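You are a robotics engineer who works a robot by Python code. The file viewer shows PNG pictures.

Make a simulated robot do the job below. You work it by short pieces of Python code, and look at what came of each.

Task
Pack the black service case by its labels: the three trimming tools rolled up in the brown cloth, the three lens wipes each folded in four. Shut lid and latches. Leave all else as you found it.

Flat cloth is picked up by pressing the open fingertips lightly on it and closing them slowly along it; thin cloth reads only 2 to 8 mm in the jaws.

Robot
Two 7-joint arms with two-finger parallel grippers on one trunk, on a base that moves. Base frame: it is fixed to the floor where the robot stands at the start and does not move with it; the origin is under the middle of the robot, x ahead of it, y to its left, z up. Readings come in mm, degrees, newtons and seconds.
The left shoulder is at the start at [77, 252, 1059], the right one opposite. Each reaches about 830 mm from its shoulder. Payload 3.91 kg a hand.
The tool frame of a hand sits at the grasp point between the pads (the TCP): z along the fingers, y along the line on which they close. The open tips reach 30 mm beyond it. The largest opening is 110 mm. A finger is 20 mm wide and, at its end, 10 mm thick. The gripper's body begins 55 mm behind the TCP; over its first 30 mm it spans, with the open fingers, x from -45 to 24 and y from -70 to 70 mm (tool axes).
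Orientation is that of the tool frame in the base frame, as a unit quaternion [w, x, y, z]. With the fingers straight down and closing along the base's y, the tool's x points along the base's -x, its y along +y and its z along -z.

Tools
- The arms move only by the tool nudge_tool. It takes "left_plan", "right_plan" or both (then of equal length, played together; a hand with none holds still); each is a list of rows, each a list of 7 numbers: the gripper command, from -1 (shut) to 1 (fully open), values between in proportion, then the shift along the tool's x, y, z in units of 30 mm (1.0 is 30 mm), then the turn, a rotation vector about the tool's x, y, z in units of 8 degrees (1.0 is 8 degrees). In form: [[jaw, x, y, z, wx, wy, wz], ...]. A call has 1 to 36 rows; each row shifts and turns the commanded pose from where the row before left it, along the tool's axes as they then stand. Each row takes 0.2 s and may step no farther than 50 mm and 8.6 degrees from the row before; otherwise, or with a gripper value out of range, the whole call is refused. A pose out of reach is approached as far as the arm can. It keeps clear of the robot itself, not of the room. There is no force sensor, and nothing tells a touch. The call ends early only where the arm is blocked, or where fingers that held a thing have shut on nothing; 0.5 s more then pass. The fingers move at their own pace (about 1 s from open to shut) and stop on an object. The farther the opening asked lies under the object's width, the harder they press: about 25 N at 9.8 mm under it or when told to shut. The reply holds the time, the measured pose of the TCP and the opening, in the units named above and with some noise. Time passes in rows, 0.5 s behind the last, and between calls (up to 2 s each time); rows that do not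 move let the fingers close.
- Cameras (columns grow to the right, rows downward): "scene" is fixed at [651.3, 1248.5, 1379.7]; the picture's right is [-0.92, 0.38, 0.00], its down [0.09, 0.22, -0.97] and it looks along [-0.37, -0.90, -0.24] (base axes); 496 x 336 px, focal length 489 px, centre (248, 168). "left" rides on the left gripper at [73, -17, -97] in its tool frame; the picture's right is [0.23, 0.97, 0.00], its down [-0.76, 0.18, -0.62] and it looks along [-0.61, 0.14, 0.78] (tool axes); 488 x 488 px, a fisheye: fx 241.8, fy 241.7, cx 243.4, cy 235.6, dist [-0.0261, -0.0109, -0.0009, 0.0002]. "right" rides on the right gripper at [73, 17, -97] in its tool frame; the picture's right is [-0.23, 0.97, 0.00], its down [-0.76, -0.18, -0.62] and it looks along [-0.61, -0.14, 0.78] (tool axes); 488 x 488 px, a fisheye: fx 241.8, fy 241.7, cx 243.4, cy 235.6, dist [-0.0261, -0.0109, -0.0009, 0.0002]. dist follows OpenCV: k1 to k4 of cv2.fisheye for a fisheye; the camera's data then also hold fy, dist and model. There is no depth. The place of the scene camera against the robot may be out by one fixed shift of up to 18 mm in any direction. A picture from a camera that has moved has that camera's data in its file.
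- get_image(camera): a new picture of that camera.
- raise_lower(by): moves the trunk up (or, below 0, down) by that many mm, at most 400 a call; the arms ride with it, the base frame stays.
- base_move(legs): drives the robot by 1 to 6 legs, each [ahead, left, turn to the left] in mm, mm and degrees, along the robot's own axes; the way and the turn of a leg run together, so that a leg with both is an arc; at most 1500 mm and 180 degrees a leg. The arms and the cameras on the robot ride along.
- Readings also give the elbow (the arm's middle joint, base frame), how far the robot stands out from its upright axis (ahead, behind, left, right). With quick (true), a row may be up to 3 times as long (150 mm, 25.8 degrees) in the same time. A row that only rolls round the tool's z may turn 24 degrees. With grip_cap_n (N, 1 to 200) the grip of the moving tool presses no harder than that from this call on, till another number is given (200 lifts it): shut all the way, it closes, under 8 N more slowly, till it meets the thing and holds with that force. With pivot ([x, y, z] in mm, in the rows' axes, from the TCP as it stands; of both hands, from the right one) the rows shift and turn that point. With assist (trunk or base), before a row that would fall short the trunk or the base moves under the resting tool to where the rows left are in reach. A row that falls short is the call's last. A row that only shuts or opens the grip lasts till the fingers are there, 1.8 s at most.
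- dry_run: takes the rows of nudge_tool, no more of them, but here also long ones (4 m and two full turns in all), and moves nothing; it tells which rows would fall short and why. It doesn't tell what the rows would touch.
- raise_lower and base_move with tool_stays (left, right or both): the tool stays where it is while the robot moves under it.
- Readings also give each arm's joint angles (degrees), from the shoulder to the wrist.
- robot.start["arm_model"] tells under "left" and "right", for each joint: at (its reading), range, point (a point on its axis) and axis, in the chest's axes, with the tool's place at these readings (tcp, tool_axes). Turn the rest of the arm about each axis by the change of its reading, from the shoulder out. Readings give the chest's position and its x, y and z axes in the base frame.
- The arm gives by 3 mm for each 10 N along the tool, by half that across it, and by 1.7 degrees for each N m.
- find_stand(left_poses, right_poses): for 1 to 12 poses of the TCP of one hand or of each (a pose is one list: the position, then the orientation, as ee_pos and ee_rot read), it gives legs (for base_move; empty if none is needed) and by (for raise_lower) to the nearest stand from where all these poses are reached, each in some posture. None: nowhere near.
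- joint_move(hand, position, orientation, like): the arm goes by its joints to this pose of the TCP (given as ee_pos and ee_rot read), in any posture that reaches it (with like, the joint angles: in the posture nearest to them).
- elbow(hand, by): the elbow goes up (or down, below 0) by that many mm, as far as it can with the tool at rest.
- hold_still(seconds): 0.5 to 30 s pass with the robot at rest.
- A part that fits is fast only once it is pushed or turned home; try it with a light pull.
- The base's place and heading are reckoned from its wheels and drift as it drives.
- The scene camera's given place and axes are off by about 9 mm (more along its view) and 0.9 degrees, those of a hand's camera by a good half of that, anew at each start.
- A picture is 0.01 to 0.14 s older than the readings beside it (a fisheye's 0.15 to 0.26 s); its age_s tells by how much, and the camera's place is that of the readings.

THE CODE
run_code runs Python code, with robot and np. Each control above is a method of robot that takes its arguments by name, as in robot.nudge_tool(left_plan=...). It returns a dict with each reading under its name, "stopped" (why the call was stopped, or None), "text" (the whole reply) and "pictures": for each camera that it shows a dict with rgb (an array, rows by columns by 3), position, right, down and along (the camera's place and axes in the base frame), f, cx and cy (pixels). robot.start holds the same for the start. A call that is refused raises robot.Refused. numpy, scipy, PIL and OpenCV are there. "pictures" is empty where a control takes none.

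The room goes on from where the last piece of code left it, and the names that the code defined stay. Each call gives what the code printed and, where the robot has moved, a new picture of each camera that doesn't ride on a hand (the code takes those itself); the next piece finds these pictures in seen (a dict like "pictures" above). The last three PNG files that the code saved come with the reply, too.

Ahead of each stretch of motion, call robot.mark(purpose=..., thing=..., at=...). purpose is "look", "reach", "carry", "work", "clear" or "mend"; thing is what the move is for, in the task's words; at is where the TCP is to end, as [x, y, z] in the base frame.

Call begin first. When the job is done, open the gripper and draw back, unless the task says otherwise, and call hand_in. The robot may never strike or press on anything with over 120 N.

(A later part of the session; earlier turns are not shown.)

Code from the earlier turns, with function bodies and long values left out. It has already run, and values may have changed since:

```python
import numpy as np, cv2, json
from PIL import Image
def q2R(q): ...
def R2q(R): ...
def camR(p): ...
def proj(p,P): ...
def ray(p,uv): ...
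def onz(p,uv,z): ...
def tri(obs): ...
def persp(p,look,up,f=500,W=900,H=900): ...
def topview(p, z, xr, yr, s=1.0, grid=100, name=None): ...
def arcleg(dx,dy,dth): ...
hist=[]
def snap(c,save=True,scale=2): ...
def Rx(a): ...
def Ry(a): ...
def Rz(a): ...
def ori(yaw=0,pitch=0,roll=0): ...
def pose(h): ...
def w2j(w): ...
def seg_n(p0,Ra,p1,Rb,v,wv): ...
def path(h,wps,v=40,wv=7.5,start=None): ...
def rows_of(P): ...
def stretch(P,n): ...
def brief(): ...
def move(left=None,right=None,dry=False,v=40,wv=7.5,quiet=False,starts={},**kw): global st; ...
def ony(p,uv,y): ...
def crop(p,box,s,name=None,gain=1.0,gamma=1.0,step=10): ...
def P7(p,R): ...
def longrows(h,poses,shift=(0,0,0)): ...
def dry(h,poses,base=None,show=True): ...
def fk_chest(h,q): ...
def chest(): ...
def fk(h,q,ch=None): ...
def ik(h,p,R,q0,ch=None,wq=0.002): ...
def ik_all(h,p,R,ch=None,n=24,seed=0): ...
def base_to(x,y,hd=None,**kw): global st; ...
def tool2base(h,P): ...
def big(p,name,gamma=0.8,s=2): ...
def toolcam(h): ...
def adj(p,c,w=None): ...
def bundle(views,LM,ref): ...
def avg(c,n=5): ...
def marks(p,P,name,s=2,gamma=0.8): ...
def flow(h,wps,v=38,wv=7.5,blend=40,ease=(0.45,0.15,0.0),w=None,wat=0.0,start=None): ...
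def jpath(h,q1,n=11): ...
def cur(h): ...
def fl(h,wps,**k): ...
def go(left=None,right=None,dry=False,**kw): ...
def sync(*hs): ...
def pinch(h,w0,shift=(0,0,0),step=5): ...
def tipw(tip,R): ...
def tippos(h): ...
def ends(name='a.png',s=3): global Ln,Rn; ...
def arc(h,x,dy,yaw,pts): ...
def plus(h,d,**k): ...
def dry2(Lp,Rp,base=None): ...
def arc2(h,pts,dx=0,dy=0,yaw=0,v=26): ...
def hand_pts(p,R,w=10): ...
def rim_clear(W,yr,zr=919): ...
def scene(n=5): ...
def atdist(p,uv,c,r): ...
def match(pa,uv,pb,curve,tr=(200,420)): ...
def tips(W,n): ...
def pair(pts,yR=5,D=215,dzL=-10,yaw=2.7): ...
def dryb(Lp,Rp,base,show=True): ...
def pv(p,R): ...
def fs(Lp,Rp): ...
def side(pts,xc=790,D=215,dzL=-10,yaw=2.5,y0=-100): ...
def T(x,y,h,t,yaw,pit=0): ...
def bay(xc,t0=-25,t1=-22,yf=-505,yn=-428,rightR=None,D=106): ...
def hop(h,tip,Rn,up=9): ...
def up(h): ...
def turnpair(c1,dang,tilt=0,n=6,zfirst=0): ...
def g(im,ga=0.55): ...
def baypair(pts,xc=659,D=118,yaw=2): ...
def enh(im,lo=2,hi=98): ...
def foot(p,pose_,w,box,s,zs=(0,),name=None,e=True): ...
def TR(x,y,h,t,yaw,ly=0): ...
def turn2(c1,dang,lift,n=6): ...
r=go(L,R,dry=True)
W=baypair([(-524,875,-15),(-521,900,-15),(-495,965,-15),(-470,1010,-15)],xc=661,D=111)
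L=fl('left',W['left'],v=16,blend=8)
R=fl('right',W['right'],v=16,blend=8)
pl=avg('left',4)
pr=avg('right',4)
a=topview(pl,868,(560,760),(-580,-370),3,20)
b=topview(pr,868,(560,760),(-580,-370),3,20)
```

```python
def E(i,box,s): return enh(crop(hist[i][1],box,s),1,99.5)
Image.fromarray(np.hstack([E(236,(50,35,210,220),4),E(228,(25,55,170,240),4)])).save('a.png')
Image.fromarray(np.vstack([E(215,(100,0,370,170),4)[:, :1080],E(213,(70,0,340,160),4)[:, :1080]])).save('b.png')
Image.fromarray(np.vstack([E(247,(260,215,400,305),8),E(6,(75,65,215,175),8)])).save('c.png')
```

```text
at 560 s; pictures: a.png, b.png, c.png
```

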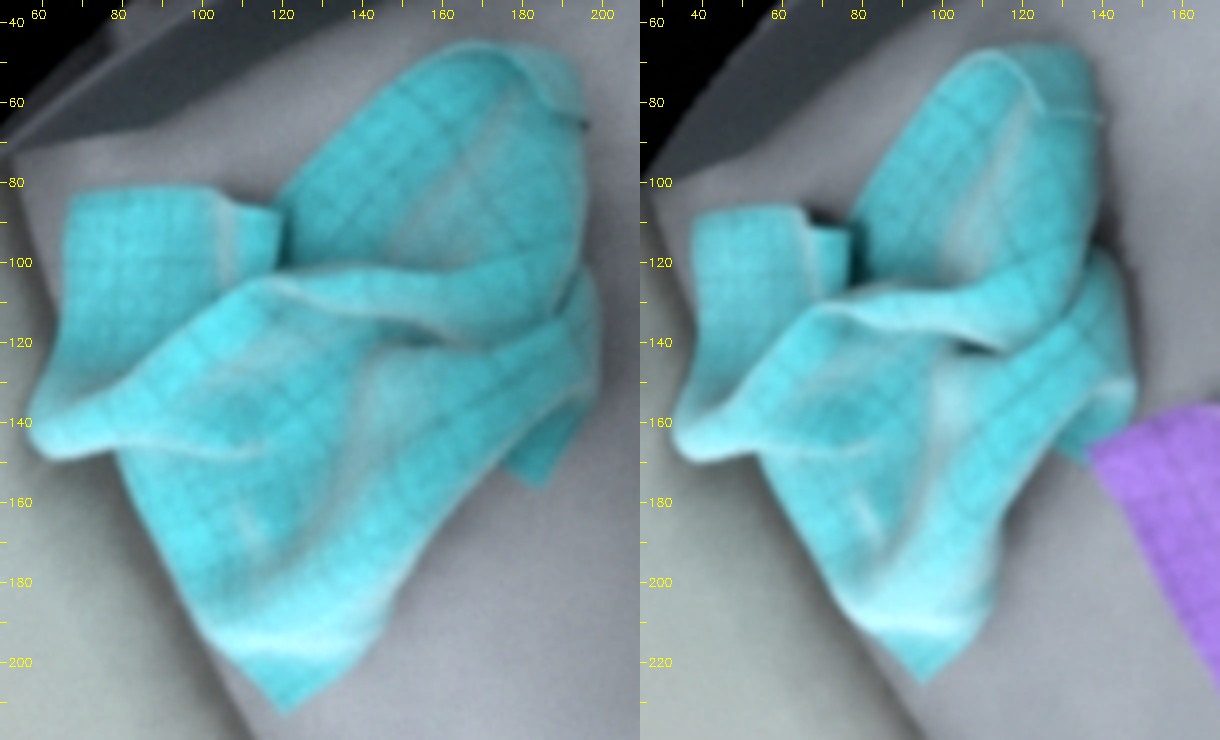

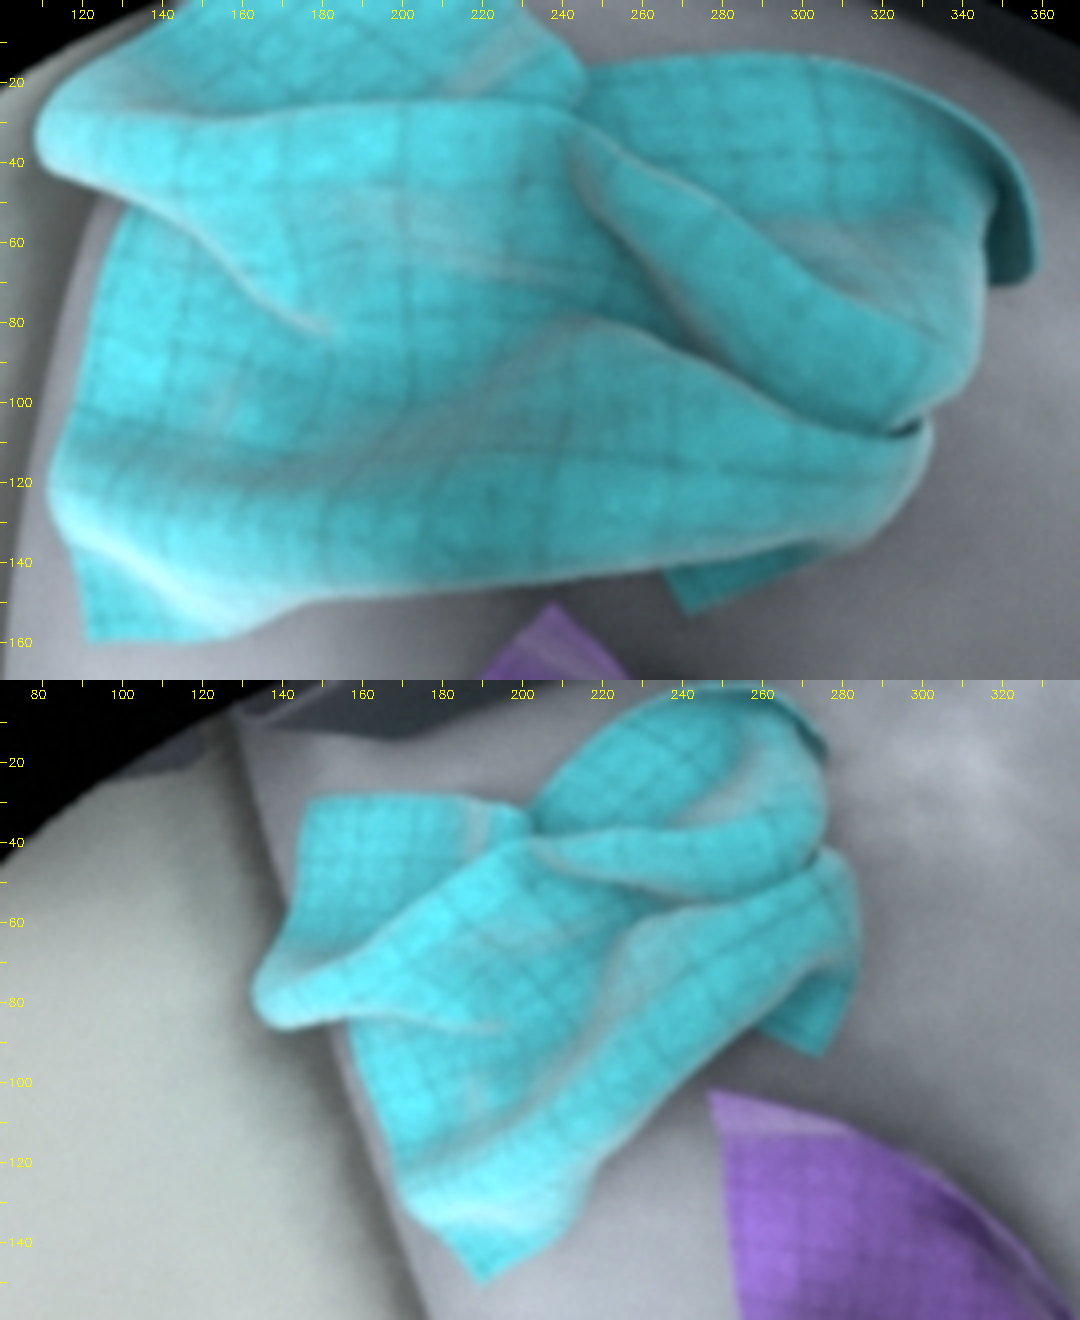

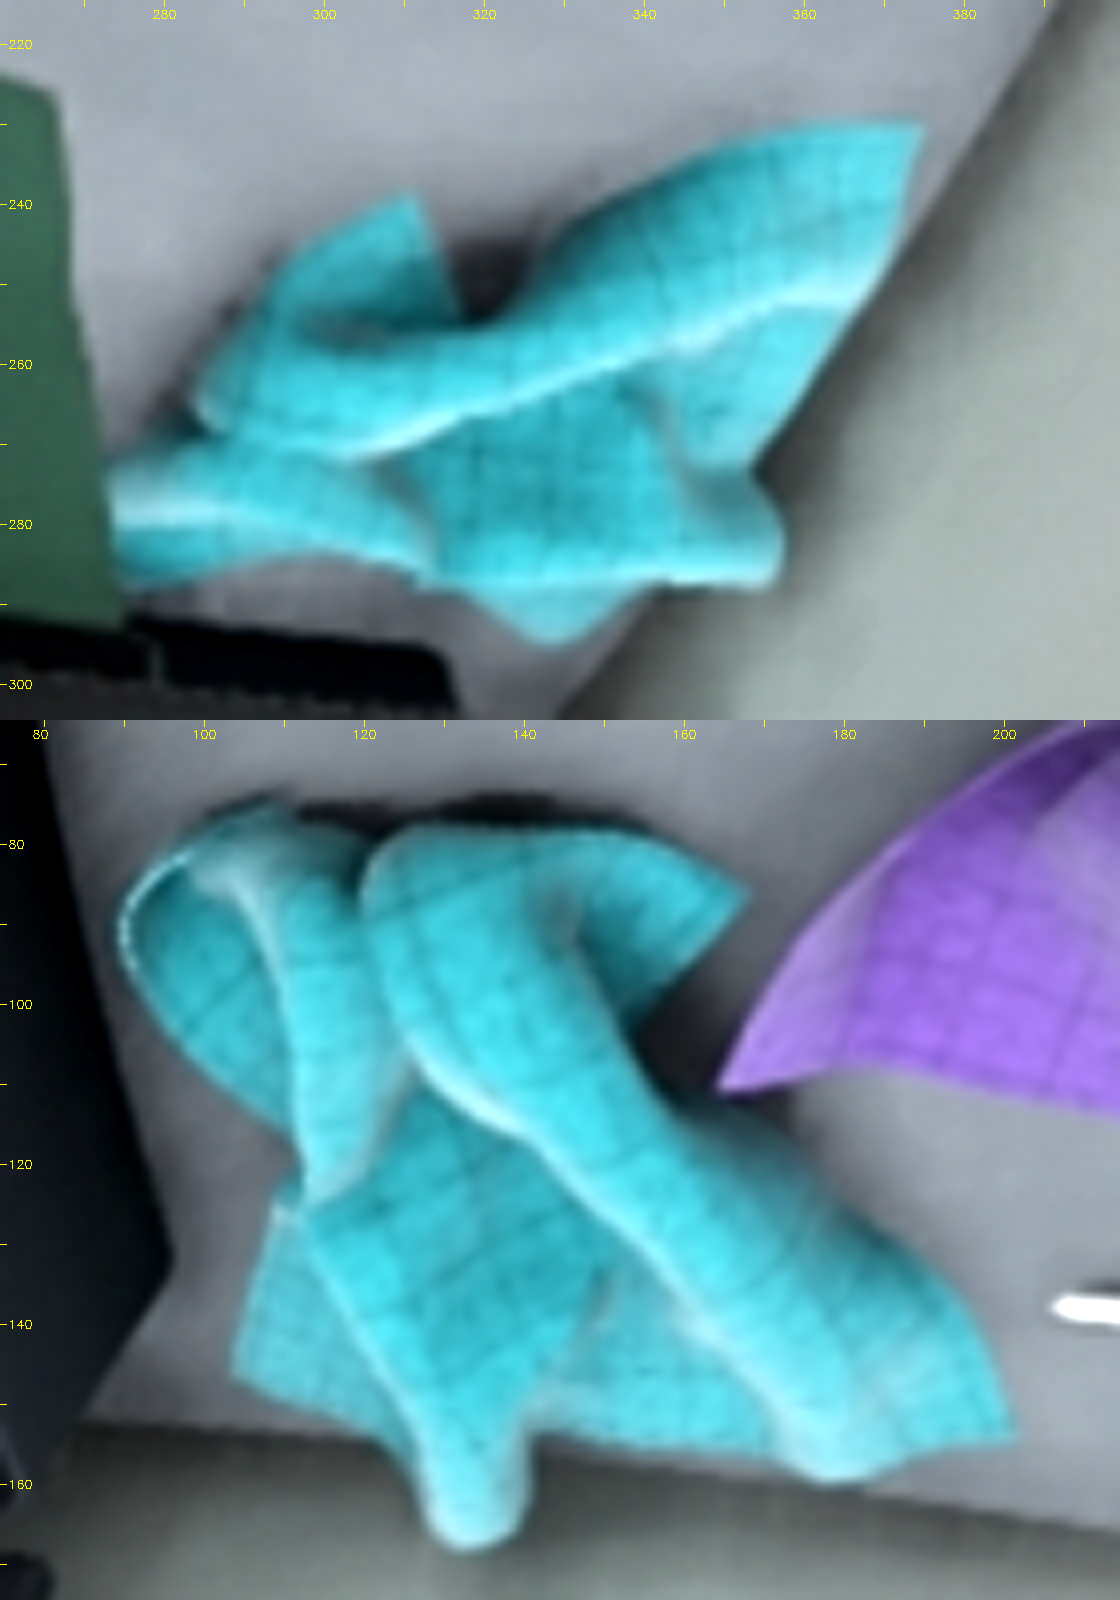

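```python
robot.mark(purpose='reach',thing='teal lens wipe',at=[1160,-435,1040])
base_to(1172,232,-90); sync()
pl=avg('left',6); pr=avg('right',6)
big(pl,'l.png'); big(pr,'r.png')
a=topview(pl,856,(1000,1260),(-620,-380),2.6,20); b=topview(pr,856,(1000,1260),(-620,-380),2.6,20)
Image.fromarray(enh(np.hstack([a,b]))).save('a.png')
```

```text
t: 564.9
left_ee_pos: [1210.1, -433.9, 1039.2]
left_ee_rot: [0.129, 0.992, 0.016, 0.002]
left_width: 15.4
left_joint angles: [147.0, 3.7, -106.4, 53.7, 106.9, -83.7, -40.5]
left_elbow: [1415.1, -158.1, 1189.9]
right_ee_pos: [1098.8, -437.8, 1038.5]
right_ee_rot: [0.002, -0.014, 0.991, -0.131]
right_width: 14.6
right_joint angles: [139.0, 10.2, -89.4, 58.1, 91.0, -91.2, -43.5]
right_elbow: [889.9, -170.9, 1155.2]
trunk travel left (down, up): [-322.0, 192.0]
robot x, y, heading: [1169.6, 225.7, -90.1]
stands out: [700.0, 310.0, 320.0, 350.0]
chest position: [1169.9, 165.5, 1070.1]
chest axes: [[0.0013, -0.8441, -0.5361], [1.0, 0.0012, 0.0004], [0.0003, -0.5361, 0.8441]]
at 565 s; pictures: scene, l.png, r.png, a.png
```

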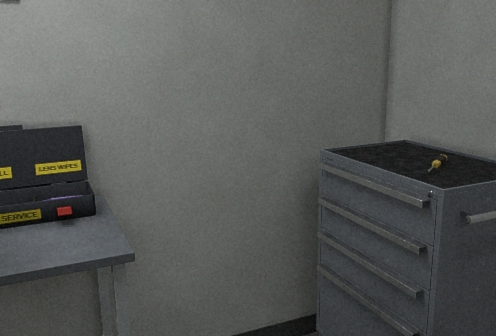

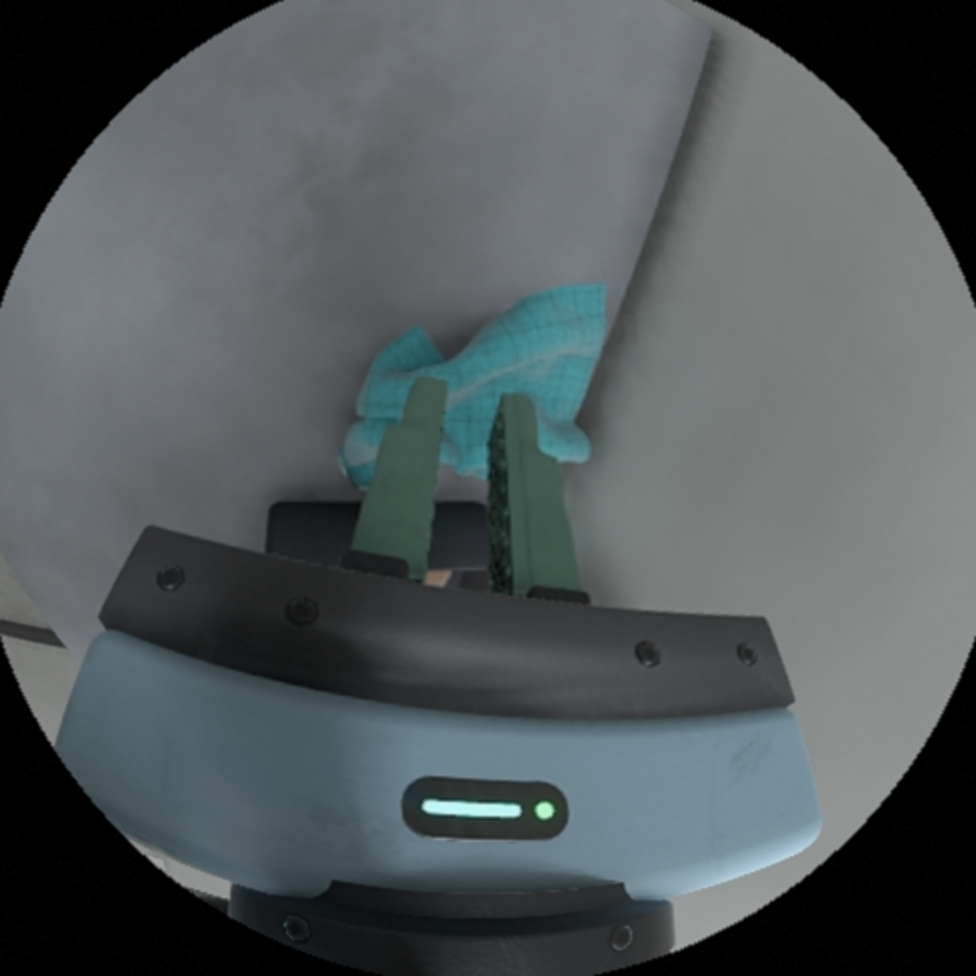

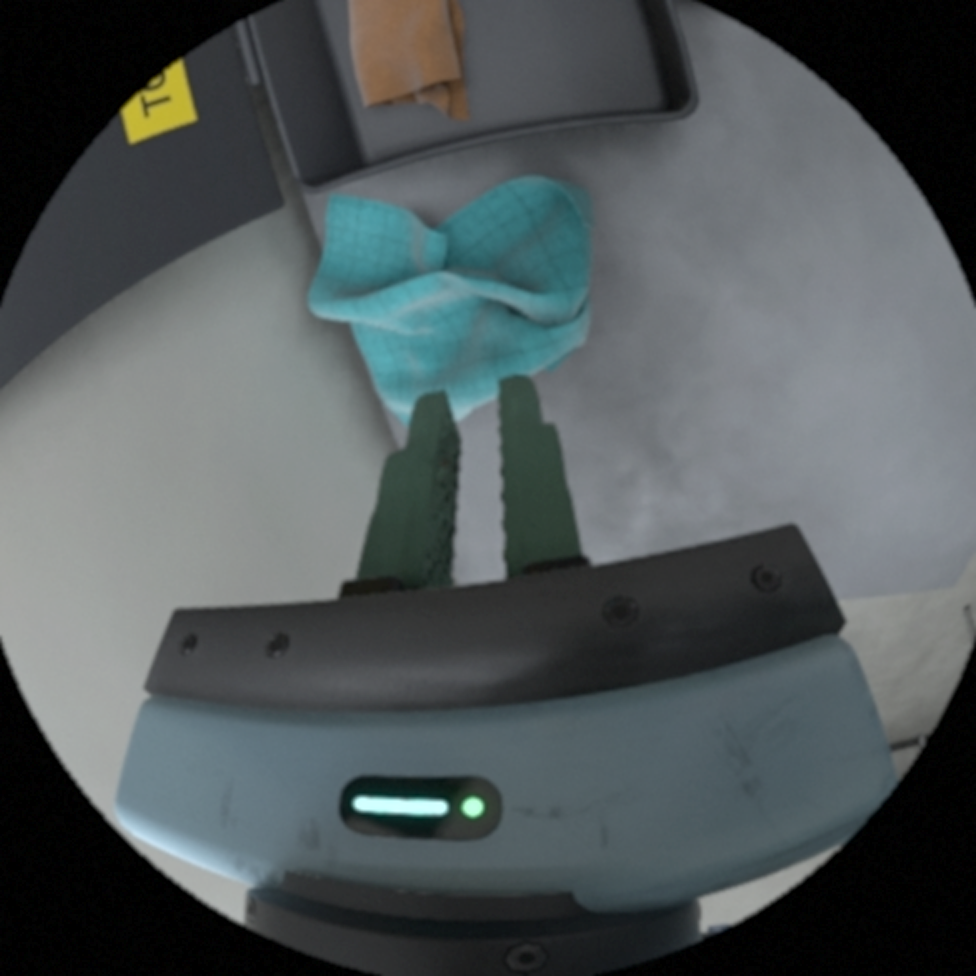

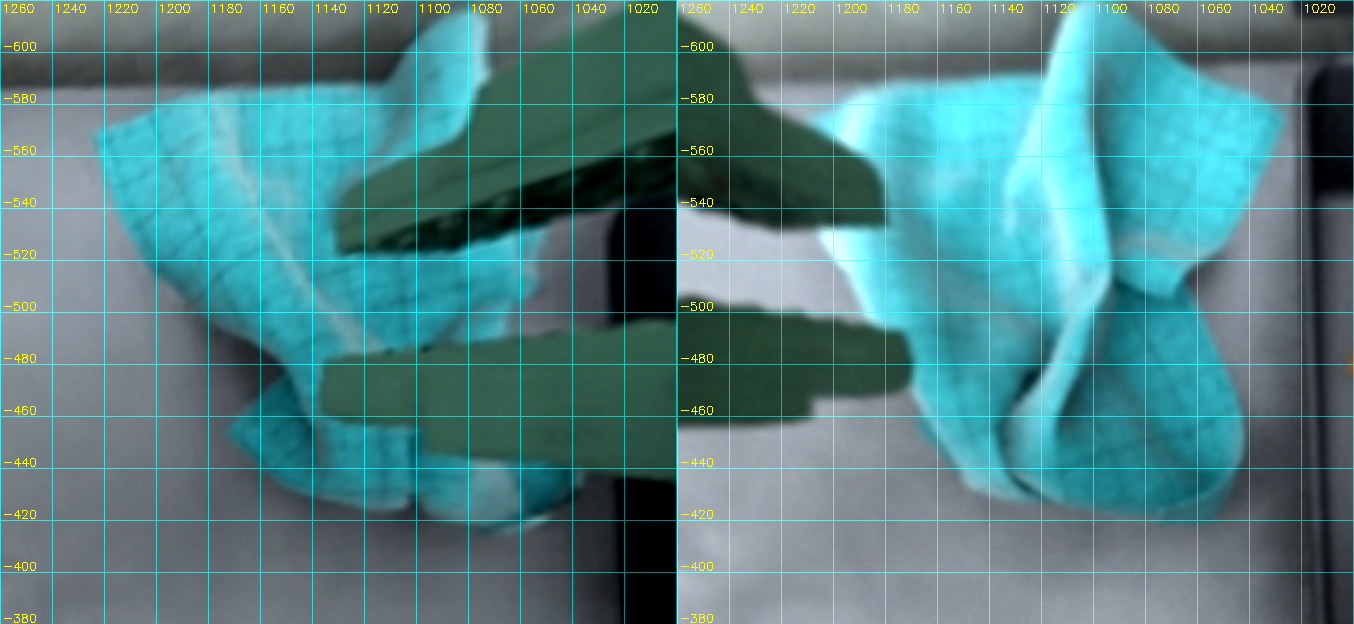

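```python
def around(p,X,r,s,rot=0):
    u=proj(p,np.array([X],float))[0]; d=np.linalg.norm(np.array(X)-p['position'])
    # virtual pinhole view, upright
    a=np.array(X,float)-p['position']; a/=np.linalg.norm(a); rt=np.cross(a,[0,0,1.]); rt/=np.linalg.norm(rt); dn=np.cross(a,rt)
    xs=np.arange(-r,r,1/s); ys=np.arange(-0.6*r,0.6*r,1/s); U,V=np.meshgrid(xs,ys)
    P=np.array(X)+U[...,None]*rt+V[...,None]*dn; uv=proj(p,P).astype(np.float32)
    im=cv2.remap(p['rgb'],uv[...,0],uv[...,1],cv2.INTER_CUBIC); im=np.ascontiguousarray(enh(im,1,99.5))
    cv2.putText(im,str(np.round(p['position'])),(5,15),0,0.5,(255,255,0),1); return im
X=[1115,-440,865]
ims=[around(hist[i][1],X,85,4) for i in (240,232,228,18,54,55)]
Image.fromarray(np.vstack([np.hstack(ims[0:2]),np.hstack(ims[2:4]),np.hstack(ims[4:6])])).save('a.png')
ims=[around(hist[i][1],X,85,4) for i in (245,20,226,217)]+[around(pl,X,85,4),around(pr,X,85,4)]
Image.fromarray(np.vstack([np.hstack(ims[0:2]),np.hstack(ims[2:4]),np.hstack(ims[4:6])])).save('b.png')
```

```text
at 565 s; pictures: a.png, b.png
```

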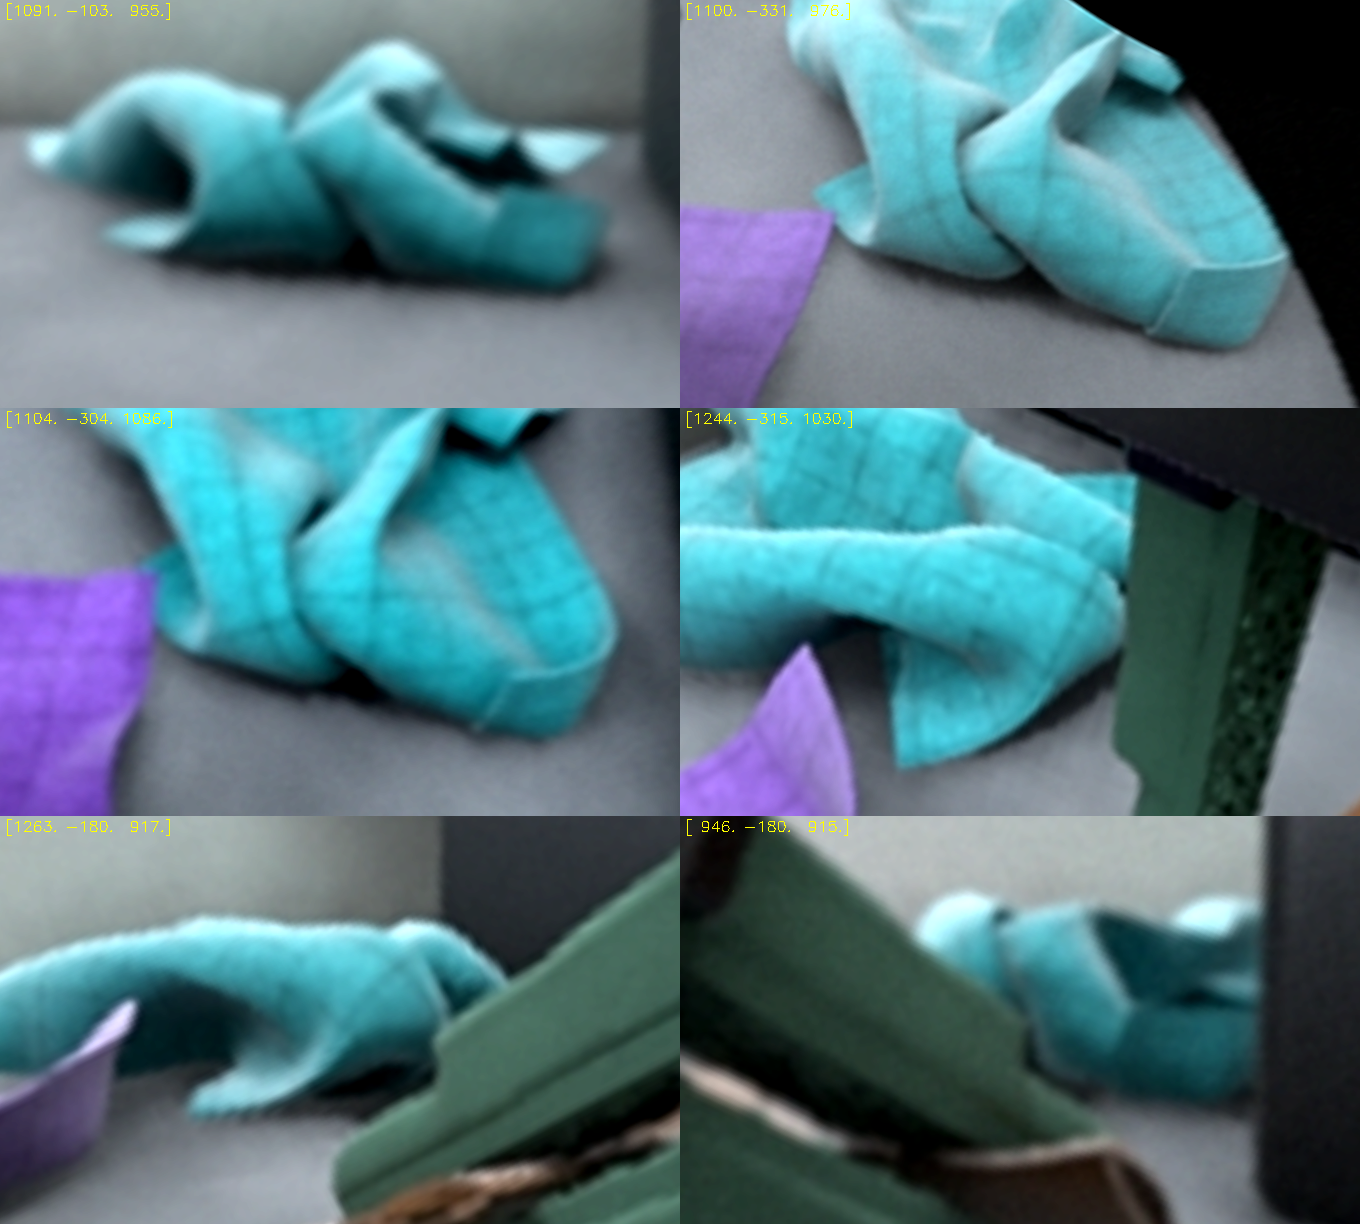

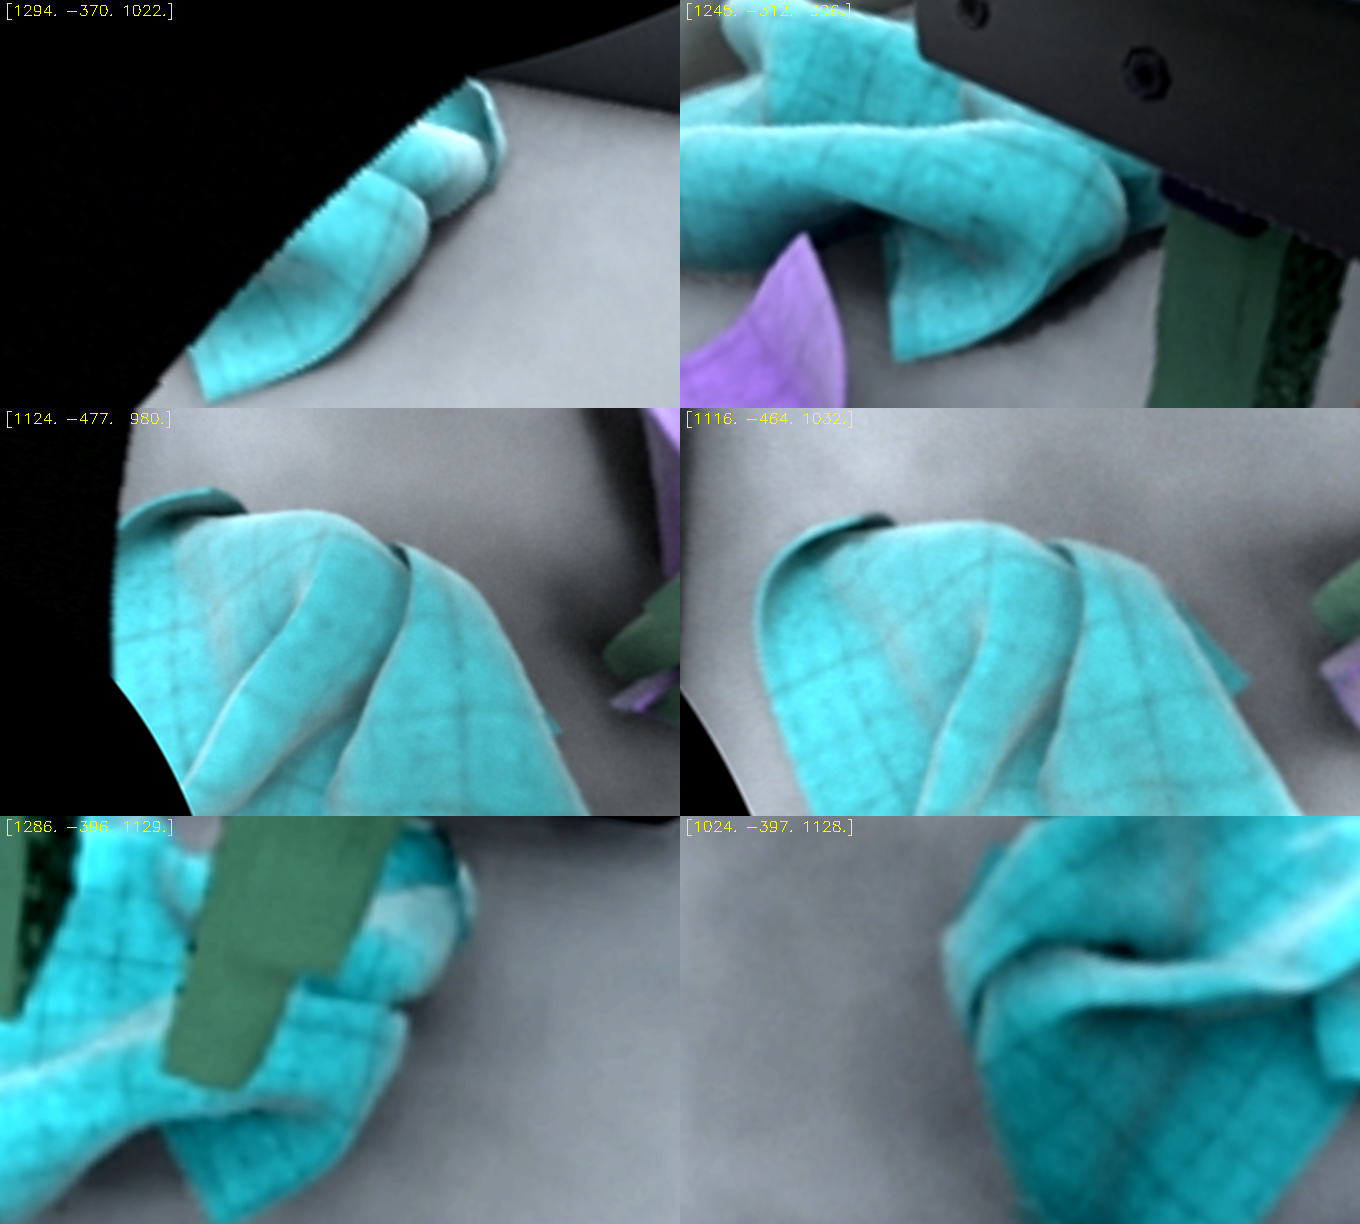

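```python
def back(P,d): return (P[0]-d*P[1][:,2],P[1])
GL=T(1152,-442,3,0,-51,22); GR=T(1054,-427,5,0,120,10)
L=fl('left',[back(GL,50)],v=30,w=32); R=fl('right',[back(GR,52)],v=30,w=26)
r=go(L,R,dry=True); dryb([back(GL,50),GL],[back(GR,52),GR],(1169.6,225.7,-90.1))
P=hand_pts(*GR,w=26); m=(P[:,0]<1024); print('lowest over the case',P[m,2].min())
if 'every row' in r['text']:
    robot.mark(purpose='reach',thing='teal lens wipe',at=[1105,-430,930])
    go(L,R)
    pl2=avg('left',6); pr2=avg('right',6); big(pl2,'l.png'); big(pr2,'r.png')
```

```text
9 rows; every row is in reach
(1169.6, 225.7, -90.1) every row is in reach
lowest over the case 896.9227867720786
left 9 rows; err [ 0.5 -0.7  0.2] ang 0.3
right 9 rows; err [0.2 0.1 0.6] ang 0.2
left [1175.8 -423.8  925.4] z [-0.29, -0.24, -0.93] y [0.63, -0.77, -0.0] w 32.3 J [136.5, 11.5, -106.5, 68.5, 106.8, -60.7, 3.4] elb [1461.1, -175.0, 1131.0]
right [1041.9 -434.   934.4] z [0.15, 0.08, -0.99] y [-0.5, 0.87, -0.0] w 25.6 J [126.3, 14.1, -84.6, 48.2, 98.5, -96.2, -84.5] elb [867.0, -181.0, 1084.0]
t 567.0 stopped None chest [1170.7, 165.5, 1069.4] {"left joints allow a turn about the tool's z of": [170.0, -190.0], "right joints allow a turn about the tool's z of": [260.0, -80.0]}
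at 567 s; pictures: scene, l.png, r.png
```

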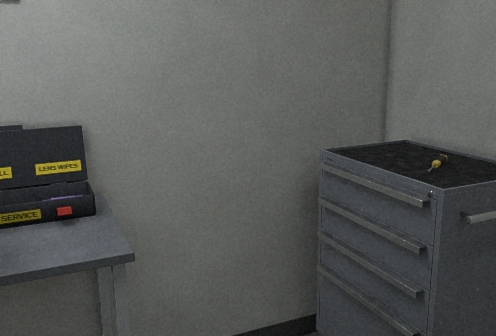

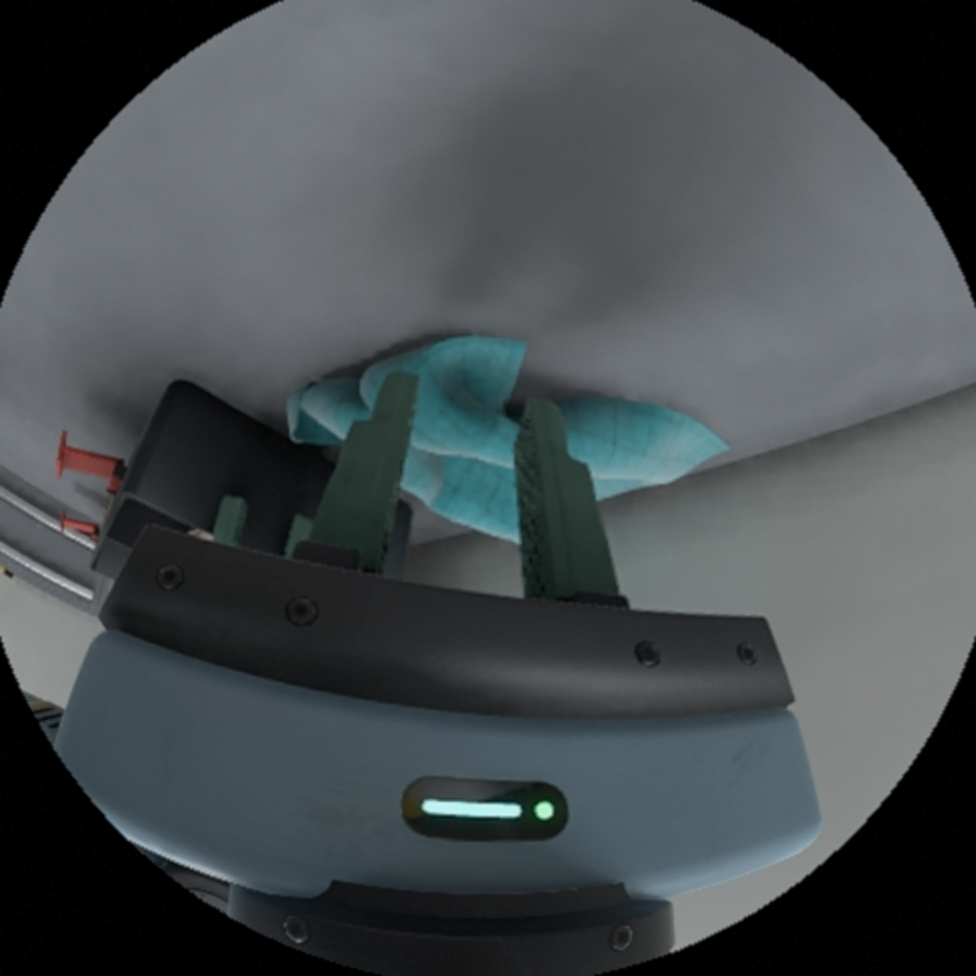

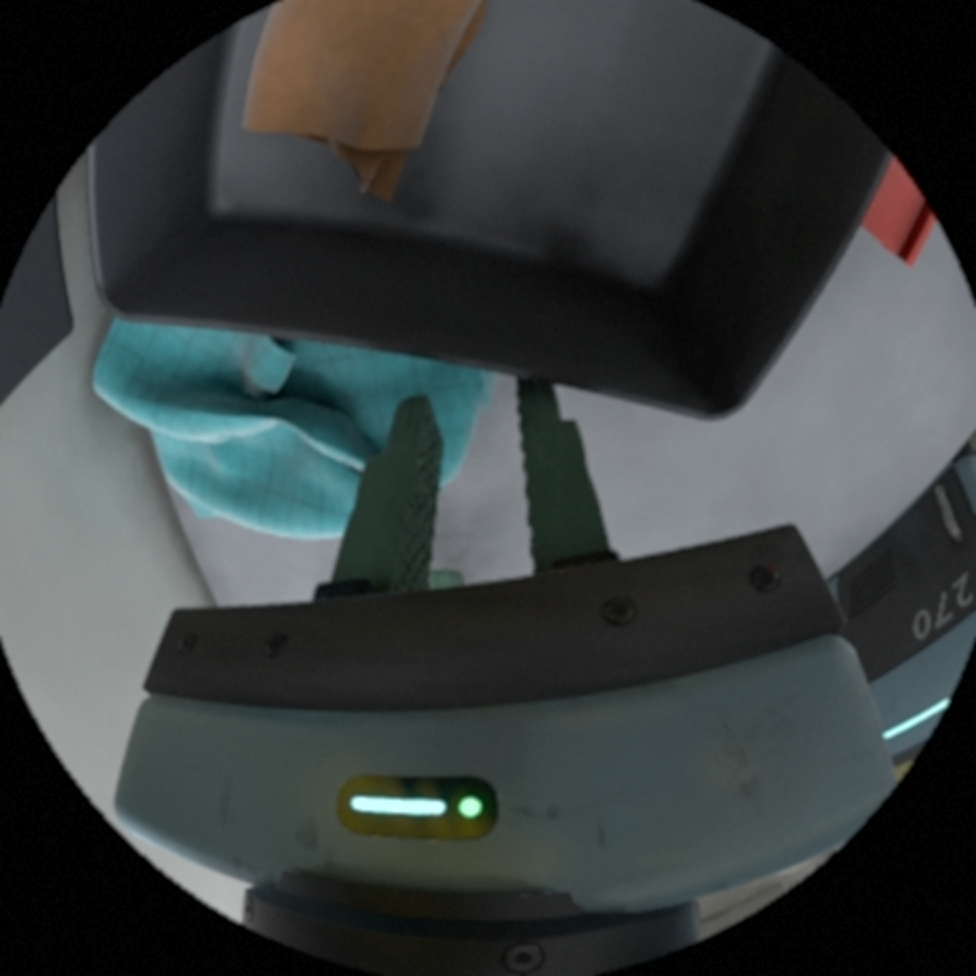

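```python
for uv in [(260,189),(300,199),(200,176),(357,210)]: print('rim',onz(pr2,uv,918).round(0))
for uv in [(110,200),(90,190),(135,212)]: print('foot',onz(pl2,uv,848).round(0))
print('S',onz(pl2,(263.5,170),850).round(0),tri([(pl2,(263.5,170)),(pl,(209.5,163))]))
a=enh(crop(pl2,(135,150,290,250),8),1,99.5); Image.fromarray(a).save('a.png')
def bx(p,X,r=22): u=proj(p,np.array([X],float))[0].astype(int); return (u[0]-r,u[1]-r,u[0]+r,u[1]+r)
ims=[enh(crop(p,bx(p,[1063,-425,860]),10,step=5),1,99.5) for p in (pl2,pl,pr)]
Image.fromarray(np.hstack(ims)).save('b.png')
```

```text
rim [1023. -428.  918.]
rim [1022. -405.  918.]
rim [1023. -460.  918.]
rim [1018. -366.  918.]
foot [1011. -391.  848.]
foot [1006. -364.  848.]
foot [1017. -423.  848.]
S [1172. -453.  850.] (array([1166.9, -458.5,  842.5]), [0.4, 0.4])
at 567 s; pictures: a.png, b.png
```

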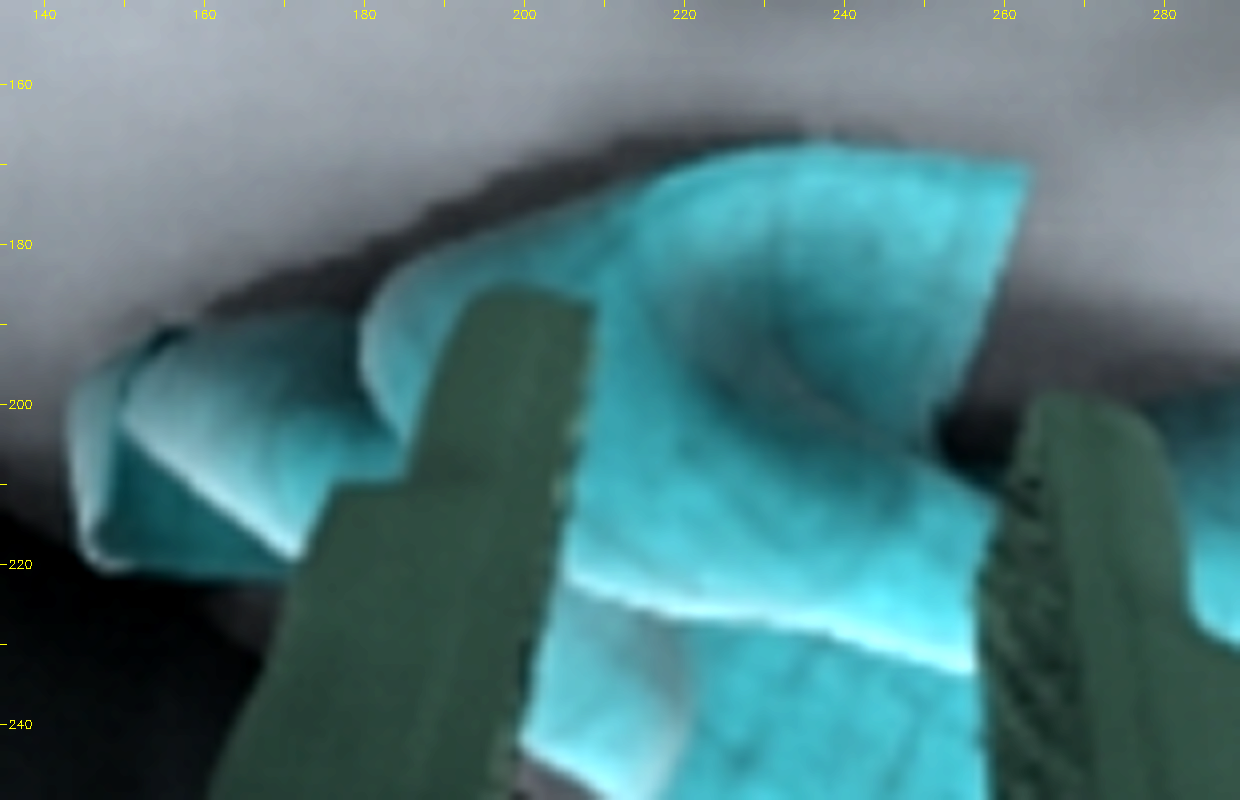

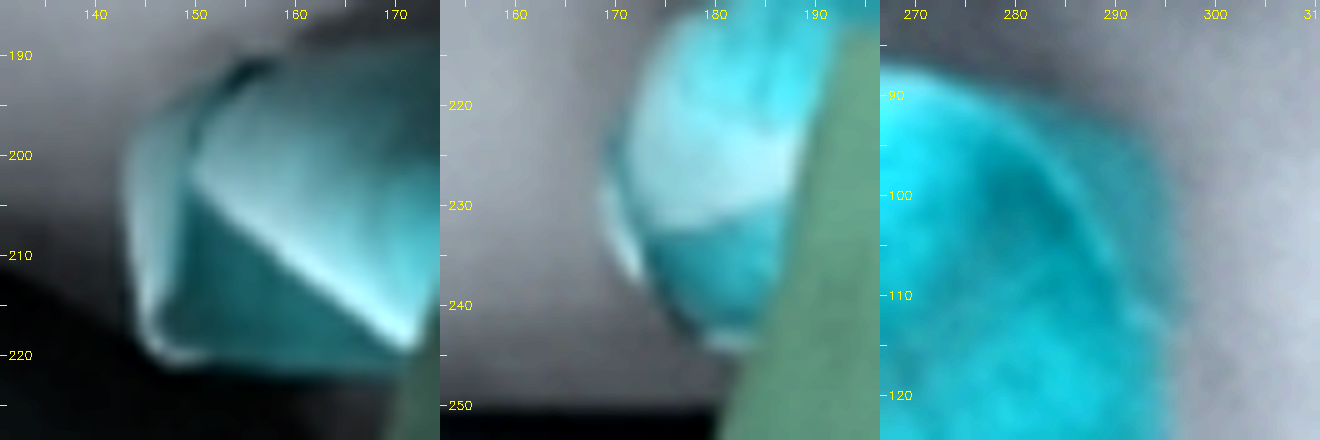

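```python
print('U',tri([(pr,(291,110.5)),(pl2,(148,208))]),tri([(pr,(291,110.5)),(pl,(171,231))]))
print('Ubot',tri([(pr,(295.5,114)),(pl2,(156,191))]),onz(pr,(295.5,114),849).round(0),onz(pl2,(156,191),849).round(0))
rimL=[(148,207),(145,216),(148,221),(160,221.5),(171,221.5)]
for uv in [(288,104),(284,97),(279,91),(272,88),(264,88)]: print('rim',match(pr,uv,pl2,rimL,tr=(220,320)))
for uv in [(296,105),(294,96),(286,92)]: print('base',onz(pr,uv,850).round(0))
h=hist[232][1]; 
GL=T(1152,-446,3,0,-52,22); GR=T(1061,-428,4,0,108,2)
a=foot(pl2,GL,30,(150,140,300,250),5); b=foot(pr,GR,26,(240,70,315,125),10,zs=(0,22))
c=foot(pl,GL,30,(160,140,235,195),10); d=foot(pl2,GR,26,(120,180,195,235),10,zs=(0,22))
Image.fromarray(np.vstack([np.hstack([a,b]),np.hstack([c,d])])).save('a.png')
P=hand_pts(*GR,w=26); m=(P[:,2]<925); print('least x under rim height',P[m,0].min(), 'lowest over the case',P[P[:,0]<1026,2].min())
```

```text
U (array([1069.1, -420.5,  867.6]), [3.2, 3.2]) (array([1070.2, -420.7,  866.9]), [3.0, 3.0])
Ubot (array([1076.7, -418.4,  851.7]), [2.4, 2.4]) [1078. -421.  849.] [1073. -417.  849.]
rim (array([1061., -425.,  875.]), np.float64(0.2))
rim (array([1054., -428.,  871.]), np.float64(0.2))
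rim (array([1047., -433.,  866.]), np.float64(0.0))
rim (array([1043., -441.,  860.]), np.float64(0.1))
rim (array([1043., -451.,  855.]), np.float64(0.0))
base [1067. -419.  850.]
base [1056. -420.  850.]
base [1051. -428.  850.]
least x under rim height 1039.916408019488 lowest over the case 936.1106323757632
at 567 s; pictures: a.png
```

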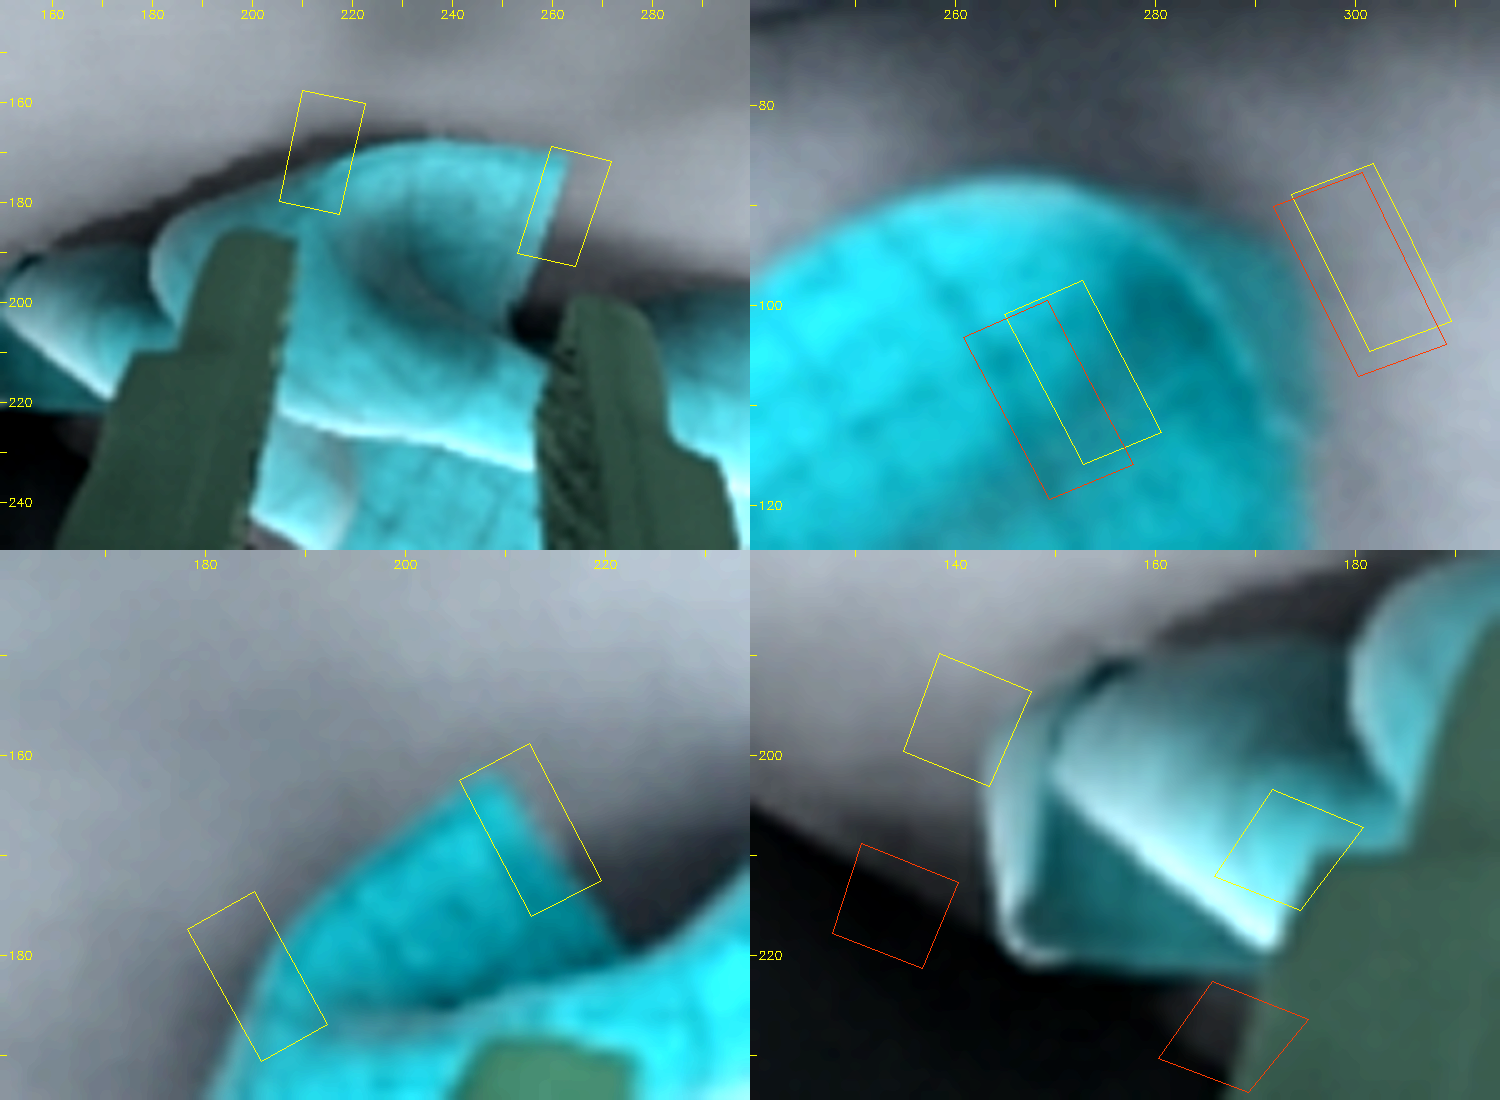

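```python
GL=T(1145.5,-446,1.5,0,-56,16)
L=fl('left',[back(GL,20),GL],v=14,blend=8,w=33)
r=go(L,dry=True)
if 'every row' in r['text']:
    robot.mark(purpose='reach',thing='teal lens wipe',at=list(GL[0].round()))
    go(L,quiet=True)
    a=avg('left',3)
    go(pinch('left',33,step=4.2))
    b=avg('left',3)
    Image.fromarray(np.hstack([enh(crop(a,(130,140,330,290),3.5 if 0 else 3)),enh(crop(b,(130,140,330,290),3))])).save('a.png')
```

```text
7 rows; every row is in reach
left 7 rows; err [ 0.5 -0.   2.4] ang 0.3
left 10 rows; err [-0.3 -0.   2.6] ang 0.3
left [1152.1 -441.4  880.9] z [-0.23, -0.16, -0.96] y [0.56, -0.83, 0.0] w 2.6 J [129.7, 0.7, -106.7, 50.0, 109.0, -66.5, -9.5] elb [1399.2, -181.9, 1095.9]
right [1042.  -433.3  934. ] z [0.15, 0.08, -0.99] y [-0.5, 0.87, -0.0] w 25.6 J [125.9, 14.2, -84.7, 48.3, 98.4, -95.9, -84.5] elb [865.9, -181.1, 1085.2]
t 577.2 stopped None chest [1170.5, 166.2, 1072.1] {"left joints allow a turn about the tool's z of": [160.0, -190.0]}
at 577 s; pictures: scene, a.png
```

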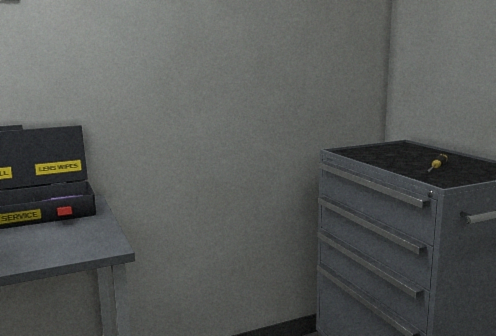

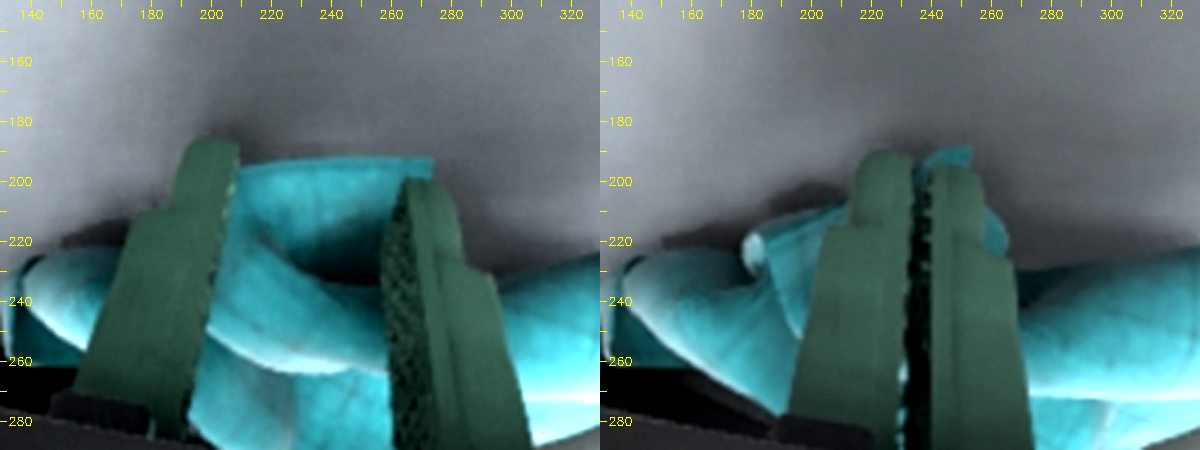

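```python
GR=T(1060.5,-425.5,4,0,108,2)
L=fl('left',[T(1172,-440,18,0,-52,18)],v=10); R=fl('right',[back(GR,27)],v=10,wv=4,w=28)
r=go(L,R,dry=True)
if 'every row' in r['text']:
    robot.mark(purpose='reach',thing='teal lens wipe',at=list(GR[0].round()))
    go(L,R)
    a=avg('left',4); b=avg('right',4)
    Image.fromarray(np.hstack([foot(a,GR,28,(90,160,220,290),5),foot(b,GR,28,(170,130,300,260),5,zs=(0,18))])).save('a.png')
```

```text
7 rows; every row is in reach
left 7 rows; err [ 0.3 -0.5 -0. ] ang 0.4
right 7 rows; err [-0.2  0.1  0. ] ang 0.2
left [1179.6 -434.8  894.5] z [-0.24, -0.19, -0.95] y [0.61, -0.79, 0.0] w 2.6 J [132.8, 8.2, -106.9, 61.2, 106.9, -63.6, -2.1] elb [1441.8, -181.0, 1110.9]
right [1058.4 -426.   909. ] z [0.03, 0.01, -1.0] y [-0.31, 0.95, -0.0] w 28.6 J [126.7, 14.1, -90.7, 56.3, 95.0, -91.7, -65.8] elb [866.9, -181.0, 1083.9]
t 578.9 stopped None chest [1170.5, 165.5, 1069.9] {"left joints allow a turn about the tool's z of": [170.0, -180.0], "right joints allow a turn about the tool's z of": [240.0, -100.0]}
at 579 s; pictures: scene, a.png
```

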